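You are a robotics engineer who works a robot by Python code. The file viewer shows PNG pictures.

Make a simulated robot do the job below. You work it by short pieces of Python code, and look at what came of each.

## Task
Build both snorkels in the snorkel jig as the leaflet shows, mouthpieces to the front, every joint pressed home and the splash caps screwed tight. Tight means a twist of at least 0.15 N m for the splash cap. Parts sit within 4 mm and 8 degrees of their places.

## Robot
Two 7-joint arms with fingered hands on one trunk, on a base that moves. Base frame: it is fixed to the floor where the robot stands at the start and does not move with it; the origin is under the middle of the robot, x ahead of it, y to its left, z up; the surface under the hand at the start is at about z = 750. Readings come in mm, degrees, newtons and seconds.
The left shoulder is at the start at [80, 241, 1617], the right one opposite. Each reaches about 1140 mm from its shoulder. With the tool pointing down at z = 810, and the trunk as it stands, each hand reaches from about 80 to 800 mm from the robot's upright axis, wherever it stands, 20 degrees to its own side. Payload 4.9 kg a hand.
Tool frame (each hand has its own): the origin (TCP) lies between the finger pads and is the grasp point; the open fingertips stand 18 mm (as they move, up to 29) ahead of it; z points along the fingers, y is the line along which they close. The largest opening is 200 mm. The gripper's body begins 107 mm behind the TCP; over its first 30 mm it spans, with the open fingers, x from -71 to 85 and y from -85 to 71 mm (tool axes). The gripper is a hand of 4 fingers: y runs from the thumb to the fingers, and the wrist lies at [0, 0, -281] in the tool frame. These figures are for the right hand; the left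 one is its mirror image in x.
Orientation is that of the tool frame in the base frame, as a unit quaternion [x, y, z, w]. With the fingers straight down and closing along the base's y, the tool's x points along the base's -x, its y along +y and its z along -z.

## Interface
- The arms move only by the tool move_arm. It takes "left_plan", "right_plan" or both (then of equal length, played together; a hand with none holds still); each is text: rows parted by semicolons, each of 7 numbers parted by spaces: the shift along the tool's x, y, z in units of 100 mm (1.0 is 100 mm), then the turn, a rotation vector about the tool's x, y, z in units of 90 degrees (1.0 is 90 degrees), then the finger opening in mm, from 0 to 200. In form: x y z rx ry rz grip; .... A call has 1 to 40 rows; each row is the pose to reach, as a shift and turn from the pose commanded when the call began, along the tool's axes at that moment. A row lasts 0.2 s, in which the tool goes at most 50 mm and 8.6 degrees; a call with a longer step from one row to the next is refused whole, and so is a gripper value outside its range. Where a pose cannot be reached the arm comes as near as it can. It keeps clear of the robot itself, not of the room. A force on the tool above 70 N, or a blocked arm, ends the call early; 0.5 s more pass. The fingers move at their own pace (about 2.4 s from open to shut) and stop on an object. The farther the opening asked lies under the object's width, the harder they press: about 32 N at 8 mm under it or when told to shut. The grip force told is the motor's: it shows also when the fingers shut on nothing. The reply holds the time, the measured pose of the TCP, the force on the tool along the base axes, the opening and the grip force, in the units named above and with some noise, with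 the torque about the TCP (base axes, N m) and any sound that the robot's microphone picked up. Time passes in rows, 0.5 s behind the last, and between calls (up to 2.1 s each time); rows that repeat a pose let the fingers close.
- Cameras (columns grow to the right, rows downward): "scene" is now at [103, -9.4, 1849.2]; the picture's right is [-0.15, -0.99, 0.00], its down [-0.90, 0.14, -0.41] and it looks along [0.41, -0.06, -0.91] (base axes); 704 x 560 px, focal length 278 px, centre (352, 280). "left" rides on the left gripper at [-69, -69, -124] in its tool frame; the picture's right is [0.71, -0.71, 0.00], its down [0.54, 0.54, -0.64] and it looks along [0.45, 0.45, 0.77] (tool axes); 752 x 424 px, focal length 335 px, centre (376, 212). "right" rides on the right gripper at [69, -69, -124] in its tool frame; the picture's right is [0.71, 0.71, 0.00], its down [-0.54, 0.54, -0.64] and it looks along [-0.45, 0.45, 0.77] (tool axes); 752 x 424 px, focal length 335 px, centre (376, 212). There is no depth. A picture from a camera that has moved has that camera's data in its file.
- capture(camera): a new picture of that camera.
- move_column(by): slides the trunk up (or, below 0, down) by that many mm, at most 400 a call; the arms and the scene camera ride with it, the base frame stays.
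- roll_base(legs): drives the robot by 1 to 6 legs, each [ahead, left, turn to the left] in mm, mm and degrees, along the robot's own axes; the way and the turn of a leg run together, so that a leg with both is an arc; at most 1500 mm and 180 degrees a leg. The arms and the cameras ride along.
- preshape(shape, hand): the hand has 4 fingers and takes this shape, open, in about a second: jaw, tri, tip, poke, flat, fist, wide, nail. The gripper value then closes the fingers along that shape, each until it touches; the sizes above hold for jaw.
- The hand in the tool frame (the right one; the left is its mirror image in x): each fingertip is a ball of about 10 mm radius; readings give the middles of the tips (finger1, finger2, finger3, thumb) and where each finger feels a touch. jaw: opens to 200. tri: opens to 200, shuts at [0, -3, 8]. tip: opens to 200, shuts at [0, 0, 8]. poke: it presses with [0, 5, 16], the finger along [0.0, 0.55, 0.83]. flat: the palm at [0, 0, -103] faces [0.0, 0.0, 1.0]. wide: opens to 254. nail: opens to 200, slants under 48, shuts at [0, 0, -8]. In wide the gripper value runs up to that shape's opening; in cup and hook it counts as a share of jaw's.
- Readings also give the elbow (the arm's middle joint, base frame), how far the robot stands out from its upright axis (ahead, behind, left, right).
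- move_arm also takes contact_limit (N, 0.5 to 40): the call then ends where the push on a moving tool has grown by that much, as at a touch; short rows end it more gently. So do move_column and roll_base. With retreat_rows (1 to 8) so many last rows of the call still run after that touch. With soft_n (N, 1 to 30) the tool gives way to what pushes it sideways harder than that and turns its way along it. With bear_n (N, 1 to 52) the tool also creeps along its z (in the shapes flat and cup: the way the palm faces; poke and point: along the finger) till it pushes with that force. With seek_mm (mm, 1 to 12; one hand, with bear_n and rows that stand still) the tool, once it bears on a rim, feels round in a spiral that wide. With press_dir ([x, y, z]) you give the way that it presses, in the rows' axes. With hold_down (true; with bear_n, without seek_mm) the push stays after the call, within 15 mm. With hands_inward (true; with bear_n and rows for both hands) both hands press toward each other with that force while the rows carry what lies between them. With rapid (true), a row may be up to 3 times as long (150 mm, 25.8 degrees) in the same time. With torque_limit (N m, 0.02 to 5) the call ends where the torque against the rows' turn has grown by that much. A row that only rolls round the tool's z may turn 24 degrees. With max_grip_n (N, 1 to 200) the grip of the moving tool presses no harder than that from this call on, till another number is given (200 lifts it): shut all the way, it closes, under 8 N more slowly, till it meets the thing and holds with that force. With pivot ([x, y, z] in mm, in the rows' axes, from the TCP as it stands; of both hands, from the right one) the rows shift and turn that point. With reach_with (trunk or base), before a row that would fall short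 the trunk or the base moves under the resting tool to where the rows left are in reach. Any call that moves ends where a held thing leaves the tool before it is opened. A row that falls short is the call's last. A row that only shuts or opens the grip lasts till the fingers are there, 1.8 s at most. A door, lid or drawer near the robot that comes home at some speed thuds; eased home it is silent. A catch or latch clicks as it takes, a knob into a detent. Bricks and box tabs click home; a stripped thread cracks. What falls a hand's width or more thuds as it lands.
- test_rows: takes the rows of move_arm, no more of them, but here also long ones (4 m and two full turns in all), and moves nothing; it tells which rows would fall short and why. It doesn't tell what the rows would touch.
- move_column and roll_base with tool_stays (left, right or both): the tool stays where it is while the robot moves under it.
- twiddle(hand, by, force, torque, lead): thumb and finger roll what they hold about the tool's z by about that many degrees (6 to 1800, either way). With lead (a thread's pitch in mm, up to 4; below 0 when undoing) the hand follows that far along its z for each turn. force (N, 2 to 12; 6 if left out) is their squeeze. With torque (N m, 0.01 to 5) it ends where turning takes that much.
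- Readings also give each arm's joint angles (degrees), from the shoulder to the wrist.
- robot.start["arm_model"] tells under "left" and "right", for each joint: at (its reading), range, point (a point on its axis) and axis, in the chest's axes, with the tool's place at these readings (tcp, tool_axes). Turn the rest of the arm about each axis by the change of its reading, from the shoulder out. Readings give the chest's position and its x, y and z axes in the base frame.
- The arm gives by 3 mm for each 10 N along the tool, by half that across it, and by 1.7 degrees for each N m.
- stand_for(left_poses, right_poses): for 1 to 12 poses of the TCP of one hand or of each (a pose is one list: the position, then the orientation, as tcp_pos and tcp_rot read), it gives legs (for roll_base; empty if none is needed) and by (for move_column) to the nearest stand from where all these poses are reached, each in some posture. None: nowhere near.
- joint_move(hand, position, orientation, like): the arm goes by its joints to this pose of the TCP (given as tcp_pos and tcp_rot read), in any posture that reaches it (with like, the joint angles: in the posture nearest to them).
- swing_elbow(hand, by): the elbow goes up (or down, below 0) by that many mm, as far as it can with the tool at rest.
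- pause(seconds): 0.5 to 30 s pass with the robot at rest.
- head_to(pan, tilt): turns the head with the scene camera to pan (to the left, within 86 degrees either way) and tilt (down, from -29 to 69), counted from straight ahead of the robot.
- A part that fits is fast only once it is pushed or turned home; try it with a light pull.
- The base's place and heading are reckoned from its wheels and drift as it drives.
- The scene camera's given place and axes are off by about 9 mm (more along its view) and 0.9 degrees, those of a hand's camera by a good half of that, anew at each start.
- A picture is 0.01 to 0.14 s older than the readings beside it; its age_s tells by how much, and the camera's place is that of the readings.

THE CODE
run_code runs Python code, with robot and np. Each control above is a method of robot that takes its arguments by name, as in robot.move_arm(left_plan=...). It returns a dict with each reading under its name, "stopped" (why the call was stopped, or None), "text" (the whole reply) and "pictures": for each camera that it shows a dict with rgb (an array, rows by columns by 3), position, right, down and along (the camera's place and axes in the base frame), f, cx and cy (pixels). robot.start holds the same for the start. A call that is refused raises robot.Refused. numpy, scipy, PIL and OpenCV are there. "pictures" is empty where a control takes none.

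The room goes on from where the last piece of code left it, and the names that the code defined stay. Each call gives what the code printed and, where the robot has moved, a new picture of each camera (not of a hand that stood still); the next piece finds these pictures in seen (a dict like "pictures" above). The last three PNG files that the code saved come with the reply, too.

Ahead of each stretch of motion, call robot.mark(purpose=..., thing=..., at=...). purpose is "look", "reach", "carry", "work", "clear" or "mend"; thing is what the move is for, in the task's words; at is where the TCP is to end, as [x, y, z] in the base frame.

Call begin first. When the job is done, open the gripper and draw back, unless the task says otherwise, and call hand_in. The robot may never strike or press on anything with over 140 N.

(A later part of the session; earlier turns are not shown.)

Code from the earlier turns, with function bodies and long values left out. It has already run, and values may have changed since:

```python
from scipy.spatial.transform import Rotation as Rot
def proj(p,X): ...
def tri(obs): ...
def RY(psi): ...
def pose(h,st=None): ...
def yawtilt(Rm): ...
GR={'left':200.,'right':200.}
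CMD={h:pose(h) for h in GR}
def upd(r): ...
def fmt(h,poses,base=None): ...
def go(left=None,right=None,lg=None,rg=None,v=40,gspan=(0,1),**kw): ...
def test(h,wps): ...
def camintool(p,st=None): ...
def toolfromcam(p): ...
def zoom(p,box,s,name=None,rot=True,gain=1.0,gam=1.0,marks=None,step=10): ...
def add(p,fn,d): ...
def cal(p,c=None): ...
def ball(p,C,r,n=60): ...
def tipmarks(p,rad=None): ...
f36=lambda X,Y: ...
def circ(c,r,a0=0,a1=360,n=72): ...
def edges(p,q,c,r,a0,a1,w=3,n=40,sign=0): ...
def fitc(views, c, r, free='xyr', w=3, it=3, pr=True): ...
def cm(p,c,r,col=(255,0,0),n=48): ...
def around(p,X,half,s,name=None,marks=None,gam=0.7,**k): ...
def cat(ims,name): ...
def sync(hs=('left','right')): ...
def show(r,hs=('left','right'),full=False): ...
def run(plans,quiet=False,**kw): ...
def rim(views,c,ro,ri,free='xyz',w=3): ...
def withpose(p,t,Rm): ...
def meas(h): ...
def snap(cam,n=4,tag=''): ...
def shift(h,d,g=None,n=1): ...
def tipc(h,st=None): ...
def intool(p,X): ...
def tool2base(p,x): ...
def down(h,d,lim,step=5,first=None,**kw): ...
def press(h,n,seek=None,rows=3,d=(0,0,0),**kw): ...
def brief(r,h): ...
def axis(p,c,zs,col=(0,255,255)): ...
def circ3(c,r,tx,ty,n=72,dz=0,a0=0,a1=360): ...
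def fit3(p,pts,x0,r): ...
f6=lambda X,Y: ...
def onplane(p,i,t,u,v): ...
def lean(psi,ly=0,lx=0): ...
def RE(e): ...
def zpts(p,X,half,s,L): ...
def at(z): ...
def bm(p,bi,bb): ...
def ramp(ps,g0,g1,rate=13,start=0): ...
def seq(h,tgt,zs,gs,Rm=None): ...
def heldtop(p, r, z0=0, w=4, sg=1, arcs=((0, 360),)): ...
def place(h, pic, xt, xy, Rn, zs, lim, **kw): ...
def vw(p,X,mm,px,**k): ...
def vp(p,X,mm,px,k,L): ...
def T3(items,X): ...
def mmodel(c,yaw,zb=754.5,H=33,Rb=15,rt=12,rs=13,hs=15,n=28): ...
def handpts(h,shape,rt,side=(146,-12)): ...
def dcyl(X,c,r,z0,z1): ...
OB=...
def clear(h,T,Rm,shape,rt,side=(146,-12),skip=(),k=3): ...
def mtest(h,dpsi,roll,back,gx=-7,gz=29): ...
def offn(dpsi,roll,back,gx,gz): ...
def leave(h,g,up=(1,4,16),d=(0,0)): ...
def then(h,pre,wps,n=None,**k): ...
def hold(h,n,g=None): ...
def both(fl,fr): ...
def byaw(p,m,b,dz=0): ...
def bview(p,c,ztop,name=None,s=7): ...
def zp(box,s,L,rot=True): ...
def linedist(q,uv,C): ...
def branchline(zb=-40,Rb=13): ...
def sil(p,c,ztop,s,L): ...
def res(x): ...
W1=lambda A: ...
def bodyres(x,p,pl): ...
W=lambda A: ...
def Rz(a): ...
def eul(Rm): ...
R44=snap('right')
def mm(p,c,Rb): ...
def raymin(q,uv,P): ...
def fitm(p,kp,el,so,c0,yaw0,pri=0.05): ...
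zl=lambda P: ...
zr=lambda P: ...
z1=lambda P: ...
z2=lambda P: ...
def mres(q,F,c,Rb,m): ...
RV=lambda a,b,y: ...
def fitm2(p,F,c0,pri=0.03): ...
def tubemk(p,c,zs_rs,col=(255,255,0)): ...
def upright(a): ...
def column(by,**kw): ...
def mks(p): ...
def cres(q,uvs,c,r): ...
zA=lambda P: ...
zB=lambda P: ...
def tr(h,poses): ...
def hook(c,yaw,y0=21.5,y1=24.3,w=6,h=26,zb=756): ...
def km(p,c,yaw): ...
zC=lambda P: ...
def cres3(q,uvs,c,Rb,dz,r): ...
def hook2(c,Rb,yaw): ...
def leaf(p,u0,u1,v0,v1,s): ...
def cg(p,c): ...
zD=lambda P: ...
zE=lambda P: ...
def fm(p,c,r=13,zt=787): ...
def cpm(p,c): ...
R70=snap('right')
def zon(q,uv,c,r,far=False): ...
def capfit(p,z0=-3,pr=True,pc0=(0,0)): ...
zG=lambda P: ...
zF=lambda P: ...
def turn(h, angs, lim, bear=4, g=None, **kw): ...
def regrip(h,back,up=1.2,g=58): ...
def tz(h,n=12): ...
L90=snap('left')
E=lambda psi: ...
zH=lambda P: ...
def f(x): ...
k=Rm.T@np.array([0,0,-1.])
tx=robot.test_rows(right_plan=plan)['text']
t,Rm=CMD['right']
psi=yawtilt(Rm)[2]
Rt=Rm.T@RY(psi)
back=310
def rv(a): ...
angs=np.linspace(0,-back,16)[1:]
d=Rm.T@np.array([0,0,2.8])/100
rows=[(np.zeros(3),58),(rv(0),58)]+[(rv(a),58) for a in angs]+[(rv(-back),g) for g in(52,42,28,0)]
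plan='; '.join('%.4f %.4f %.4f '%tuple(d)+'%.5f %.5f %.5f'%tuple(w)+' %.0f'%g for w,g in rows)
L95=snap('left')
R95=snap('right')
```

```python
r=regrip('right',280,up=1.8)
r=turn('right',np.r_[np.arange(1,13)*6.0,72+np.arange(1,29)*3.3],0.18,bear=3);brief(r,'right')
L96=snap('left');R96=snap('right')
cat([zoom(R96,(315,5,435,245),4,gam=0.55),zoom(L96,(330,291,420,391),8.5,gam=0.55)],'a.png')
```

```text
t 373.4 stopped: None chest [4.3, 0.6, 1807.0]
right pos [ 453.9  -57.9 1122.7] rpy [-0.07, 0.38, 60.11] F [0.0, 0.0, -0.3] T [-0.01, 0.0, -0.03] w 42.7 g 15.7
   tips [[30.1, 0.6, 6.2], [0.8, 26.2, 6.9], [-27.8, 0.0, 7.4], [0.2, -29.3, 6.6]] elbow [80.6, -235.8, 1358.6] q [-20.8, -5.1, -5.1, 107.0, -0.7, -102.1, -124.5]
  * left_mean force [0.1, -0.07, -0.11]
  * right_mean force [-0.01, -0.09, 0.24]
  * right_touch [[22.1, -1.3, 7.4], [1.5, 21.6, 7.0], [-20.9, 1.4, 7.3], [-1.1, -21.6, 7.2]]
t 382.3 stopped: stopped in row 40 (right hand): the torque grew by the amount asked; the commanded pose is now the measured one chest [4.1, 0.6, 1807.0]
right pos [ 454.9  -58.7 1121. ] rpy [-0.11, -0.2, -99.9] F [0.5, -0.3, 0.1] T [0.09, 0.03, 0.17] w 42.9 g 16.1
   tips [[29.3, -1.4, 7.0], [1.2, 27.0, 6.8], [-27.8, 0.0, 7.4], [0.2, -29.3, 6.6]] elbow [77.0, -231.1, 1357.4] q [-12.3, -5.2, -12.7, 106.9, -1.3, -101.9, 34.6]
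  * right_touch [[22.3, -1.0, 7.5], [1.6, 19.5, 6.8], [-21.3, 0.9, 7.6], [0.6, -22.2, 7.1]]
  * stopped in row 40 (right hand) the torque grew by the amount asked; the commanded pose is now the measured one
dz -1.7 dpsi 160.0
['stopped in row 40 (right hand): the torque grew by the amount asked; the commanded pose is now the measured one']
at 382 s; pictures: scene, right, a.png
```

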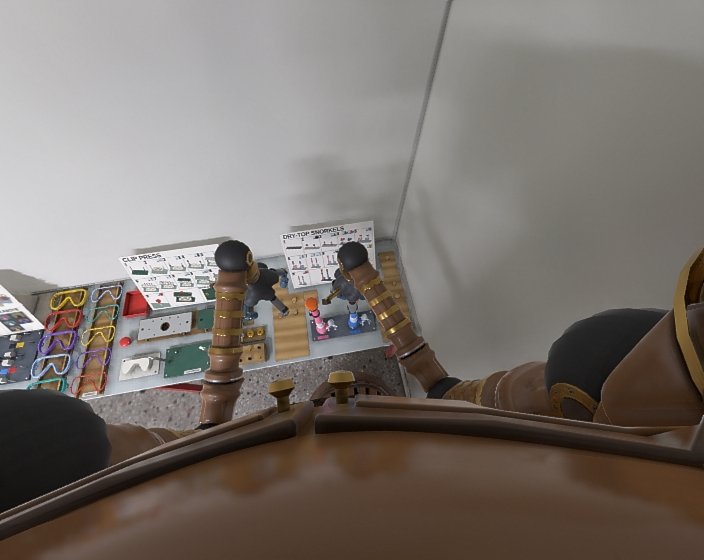

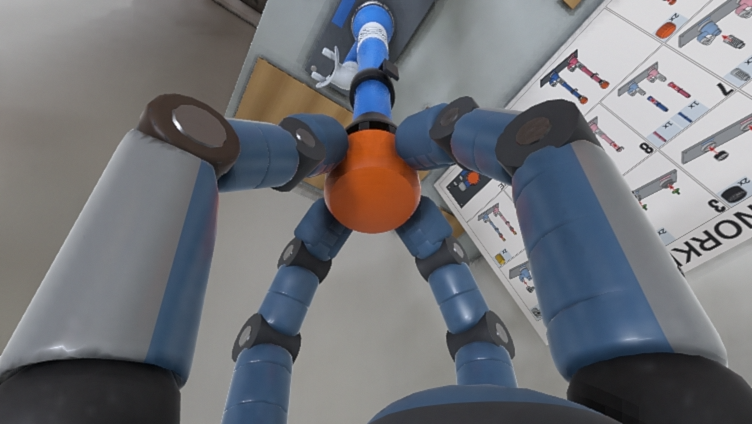

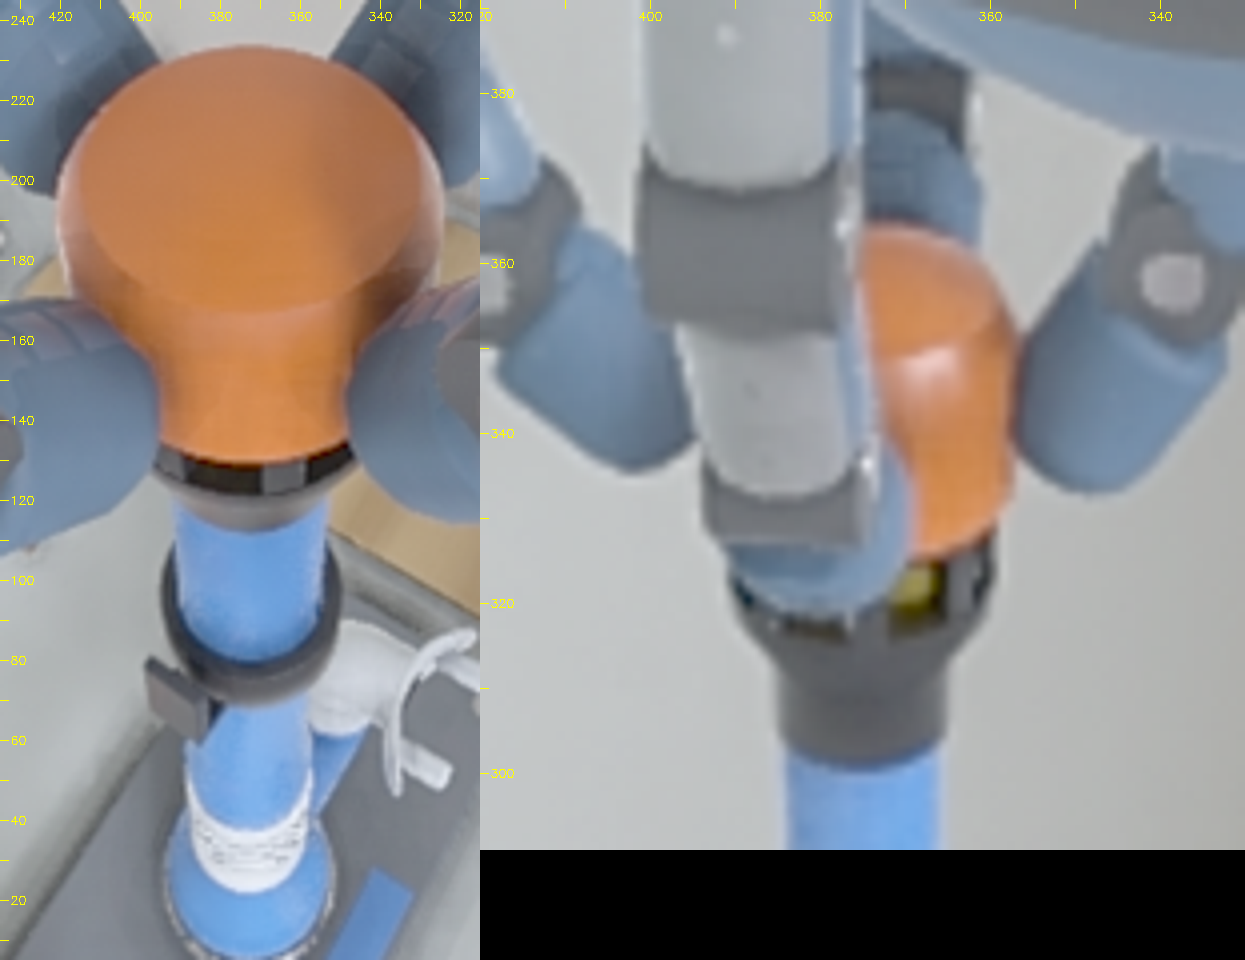

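```python
r=turn('right',np.arange(1,7)*1.5,0.14,bear=3);brief(r,'right')
```

```text
t 384.5 stopped: None chest [3.7, 0.7, 1807.1]
right pos [ 454.4  -58.6 1120.3] rpy [-0.07, -0.26, -108.68] F [0.8, 0.1, 4.7] T [0.01, -0.03, 0.27] w 43.1 g 16.4
   tips [[28.1, -1.6, 7.0], [-0.5, 27.5, 7.2], [-27.8, 0.0, 7.4], [0.2, -29.3, 6.6]] elbow [77.0, -231.1, 1357.4] q [-11.8, -5.2, -13.1, 106.8, -1.2, -101.8, 43.4]
  * right_touch [[21.9, -0.9, 6.7], [1.0, 19.8, 7.1], [-21.5, -0.1, 6.8], [-0.1, -21.9, 7.1]]
dz -0.7 dpsi 8.8
[]
at 385 s; pictures: scene, right
```

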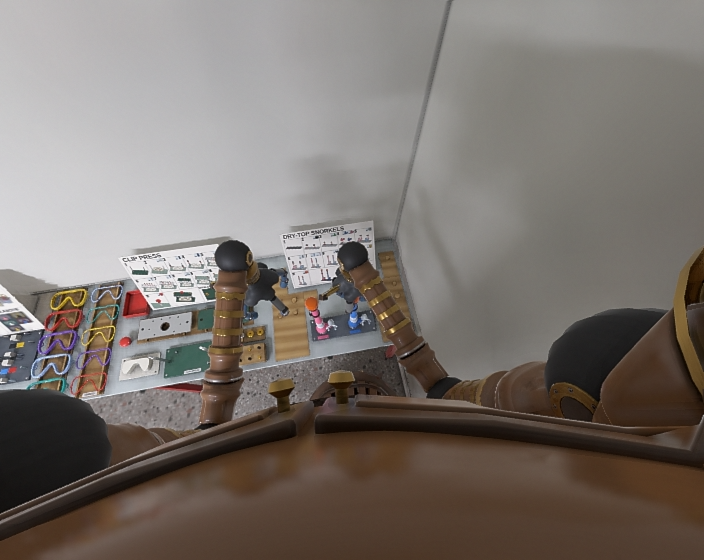

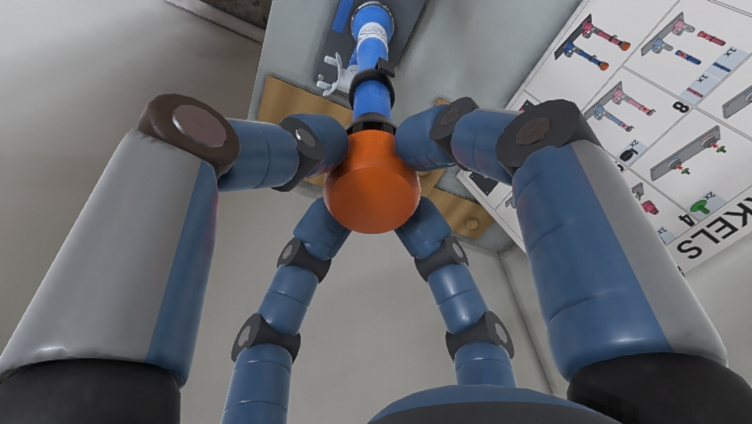

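```python
OB['capR']=[(np.array([454.7,-58]),22.3,1101,1128)]
p0,R0=CMD['right'];p0=p0+[0,0,1.3];psi0=yawtilt(R0)[2]
pre=[(p0,R0,60),(p0,R0,60),(p0+[0,0,10],R0,62),(p0+[0,0,32],R0,66)]
HR=np.array([405,-190,1180.])
pr=then('right',pre,[(p0+[-8,-22,50],psi0+15),(HR,-35)],v=30);pr=[(p,R_,g if i<5 else 110) for i,(p,R_,g) in enumerate(pr)]
for b in pr: print(b[0].round(0),clear('right',b[0],b[1],'jaw',b[2]/2+10,k=2))
tx=robot.test_rows(right_plan=fmt('right',pr))['text'];print(tx[:100])
if tx.startswith('every'):
    robot.mark(purpose='clear',thing='splash cap',at=HR.tolist())
    r=run({'right':pr});print(r['stands out'])
    L97=snap('left');R97=snap('right');S97=snap('scene',8)
    zoom(S97,(230,220,440,380),6,'s.png',rot=False,step=0)
```

```text
[ 454.  -59. 1122.] [(6.2, 'capR'), (9.8, 'cageR')]
[ 454.  -59. 1122.] [(6.2, 'capR'), (9.8, 'cageR')]
[ 454.  -59. 1132.] [(7.2, 'capR'), (14.4, 'cageR')]
[ 454.  -59. 1154.] [(15.6, 'capR'), (27.1, 'floatR')]
[ 452.  -64. 1160.] [(16.6, 'capR'), (27.8, 'floatR')]
[ 448.  -76. 1170.] [(30.9, 'capR'), (42.2, 'floatR')]
[ 444.  -88. 1173.] [(28.9, 'capR'), (39.7, 'floatR')]
[ 439. -101. 1175.] [(29.5, 'capR'), (40.0, 'floatR')]
[ 434. -114. 1176.] [(33.0, 'capR'), (44.1, 'floatR')]
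[ 429. -127. 1178.] [(40.9, 'capR'), (52.9, 'floatR')]
[ 424. -142. 1179.] [(43.3, 'capR'), (55.3, 'floatR')]
[ 418. -157. 1179.] [(46.3, 'capR'), (58.4, 'floatR')]
[ 412. -172. 1180.] [(51.8, 'capR'), (64.0, 'floatR')]
[ 407. -184. 1180.] [(58.0, 'capR'), (70.3, 'floatR')]
[ 405. -190. 1180.] [(61.3, 'capR'), (73.6, 'floatR')]
every row is in reach
right fingertips at the last pose, as now bent (base frame): [[381.0, -174.0, 
right err [-1.4  1.4 -1. ]
t 388.0 stopped: None chest [3.1, 0.3, 1808.5]
right pos [ 403.6 -188.6 1179. ] rpy [0.19, 0.28, -35.39] F [-0.2, 0.5, -0.2] T [-0.03, -0.04, 0.0] w 109.5 g 0.0
   tips [[65.1, 0.2, 8.0], [-0.1, 64.4, 7.8], [-65.4, 0.6, 7.6], [-0.4, -65.0, 8.2]] elbow [2.2, -263.5, 1366.8] q [-13.0, -15.4, 3.3, 124.3, 1.2, -108.8, -44.4]
[539.0, 300.0, 359.0, 335.0]
at 388 s; pictures: scene, right, s.png
```

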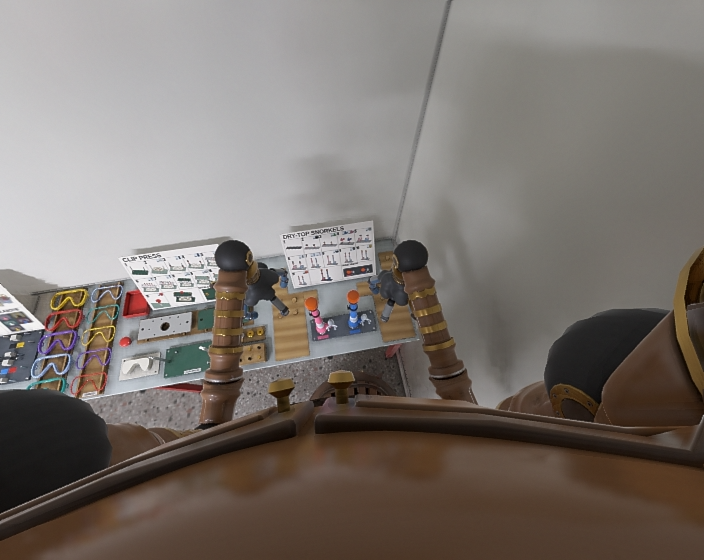

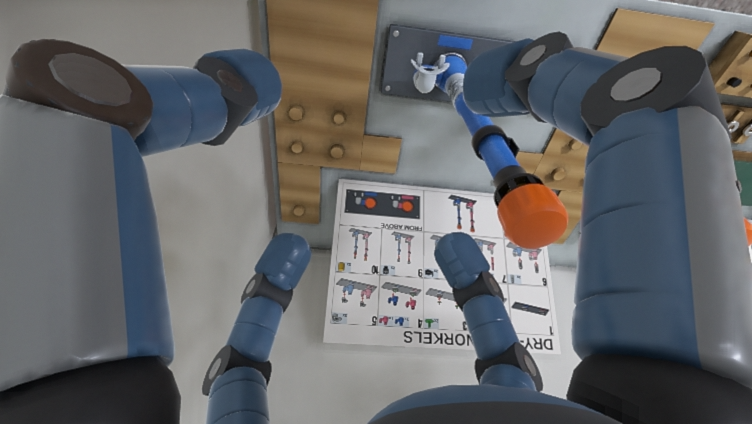

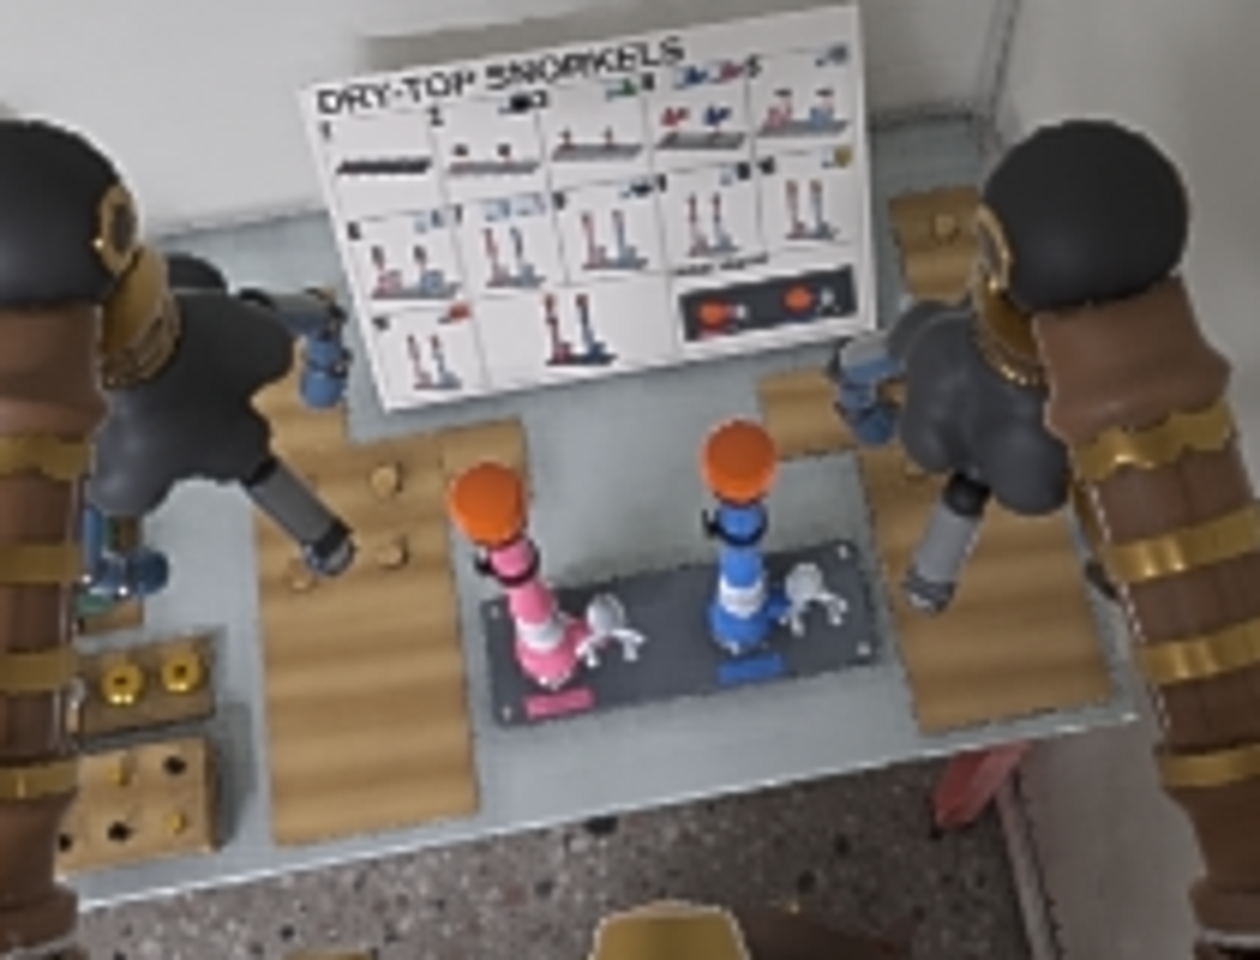

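```python
tl=fitc([(L97,0,360,0)],[448.3,92.3,1127],19,'xyz',w=4);tr2=fitc([(R97,0,360,0)],[454.7,-58,1127],19,'xyz',w=4)
kL_=np.array([448.2,92.2,1006.9]);kR_=np.array([455,-57.5,1006.9])
hk=lambda p,c:[(proj(cal(p),hook2(c,np.eye(3),2.5)),(0,255,0),1.2),cm(p,c,16.2)]
R98=snap('right')
a=around(L97,kL_,30,9,gam=0.5,marks=hk(L97,kL_));b=around(R95,kR_,40,7,gam=0.5,marks=hk(R95,kR_));c=around(R97,[450,-105,840],32,8,gam=0.8,marks=mm(R97,np.array([457,-105.3,821]),Rz(2.5)))
cat([a,b,c],'a.png')
d=around(L90,[440,43.5,845],32,8,gam=0.8,marks=mm(L90,np.array([449.5,43.5,821]),Rz(2.5)));e=leaf(R44,245,415,0,95,4.5)
cat([d,e,leaf(R70,245,415,0,95,4.5)],'b.png')
```

```text
circle [ 448.43   87.78 1123.46   19.  ] n 35 med 0.11
circle [ 457.53  -55.54 1124.68   19.  ] n 30 med 0.11
at 388 s; pictures: a.png
```

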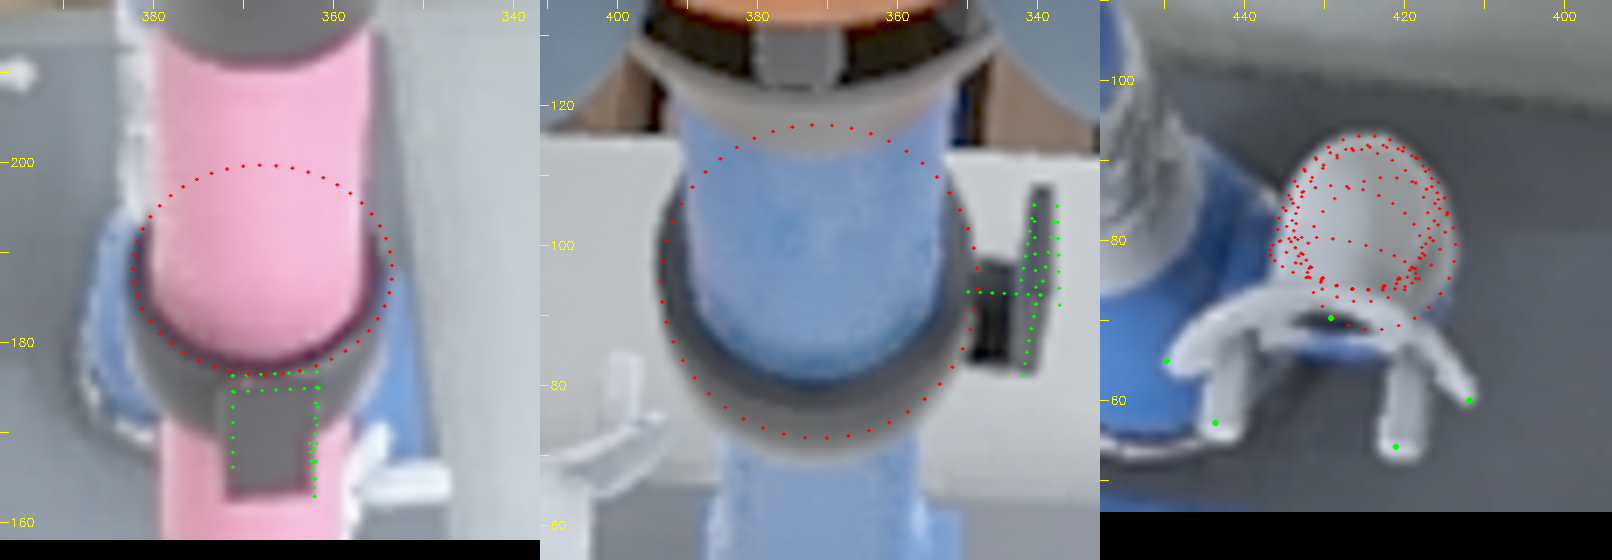

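View b.png

```text
The path b.png is not an absolute path, it should start with `/`. Maybe you meant /b.png?
```

```python
cat([d,e],'c.png');print(d.shape,e.shape)
zoom(L97,(320,60,430,345),3.3,'d.png',gam=0.7,step=0)
```

```text
(512, 512, 3) (428, 765, 3)
at 388 s; pictures: c.png, d.png
```

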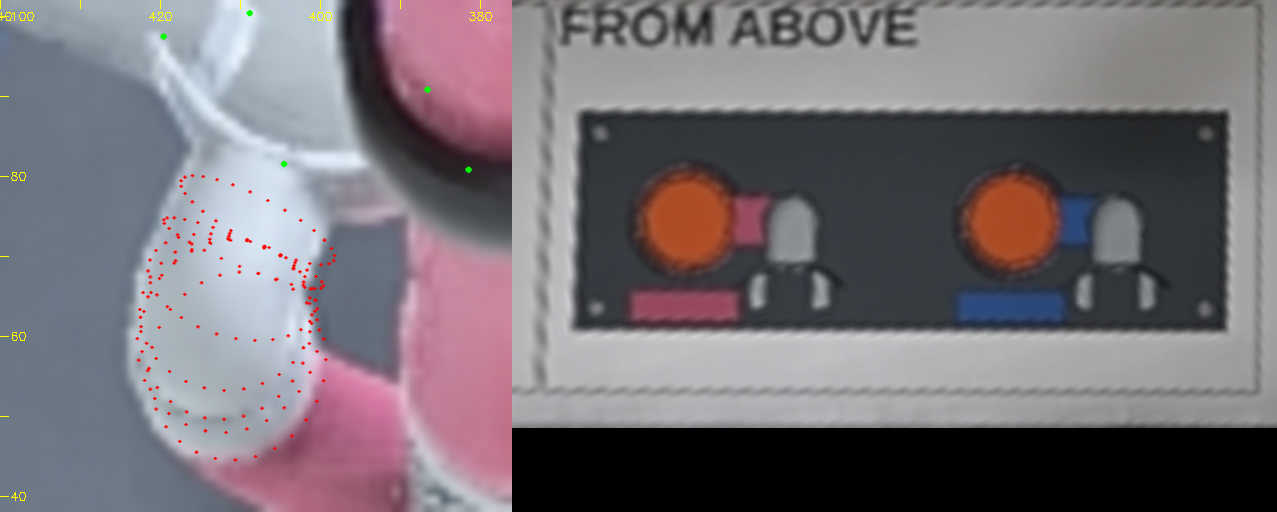

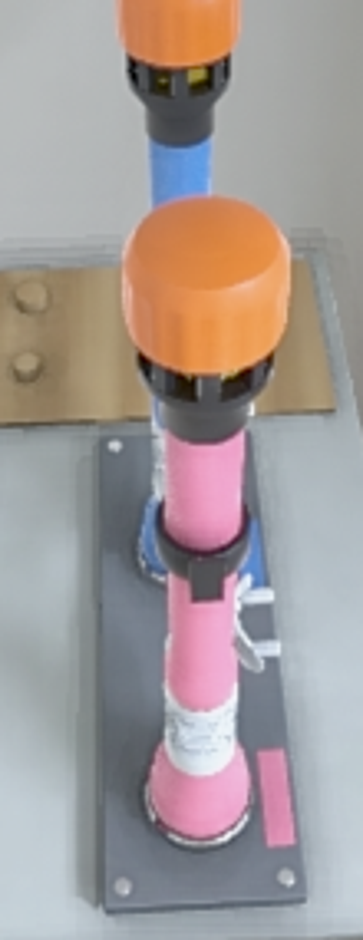

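Request:
hand_in()

```text
Handed in.
```

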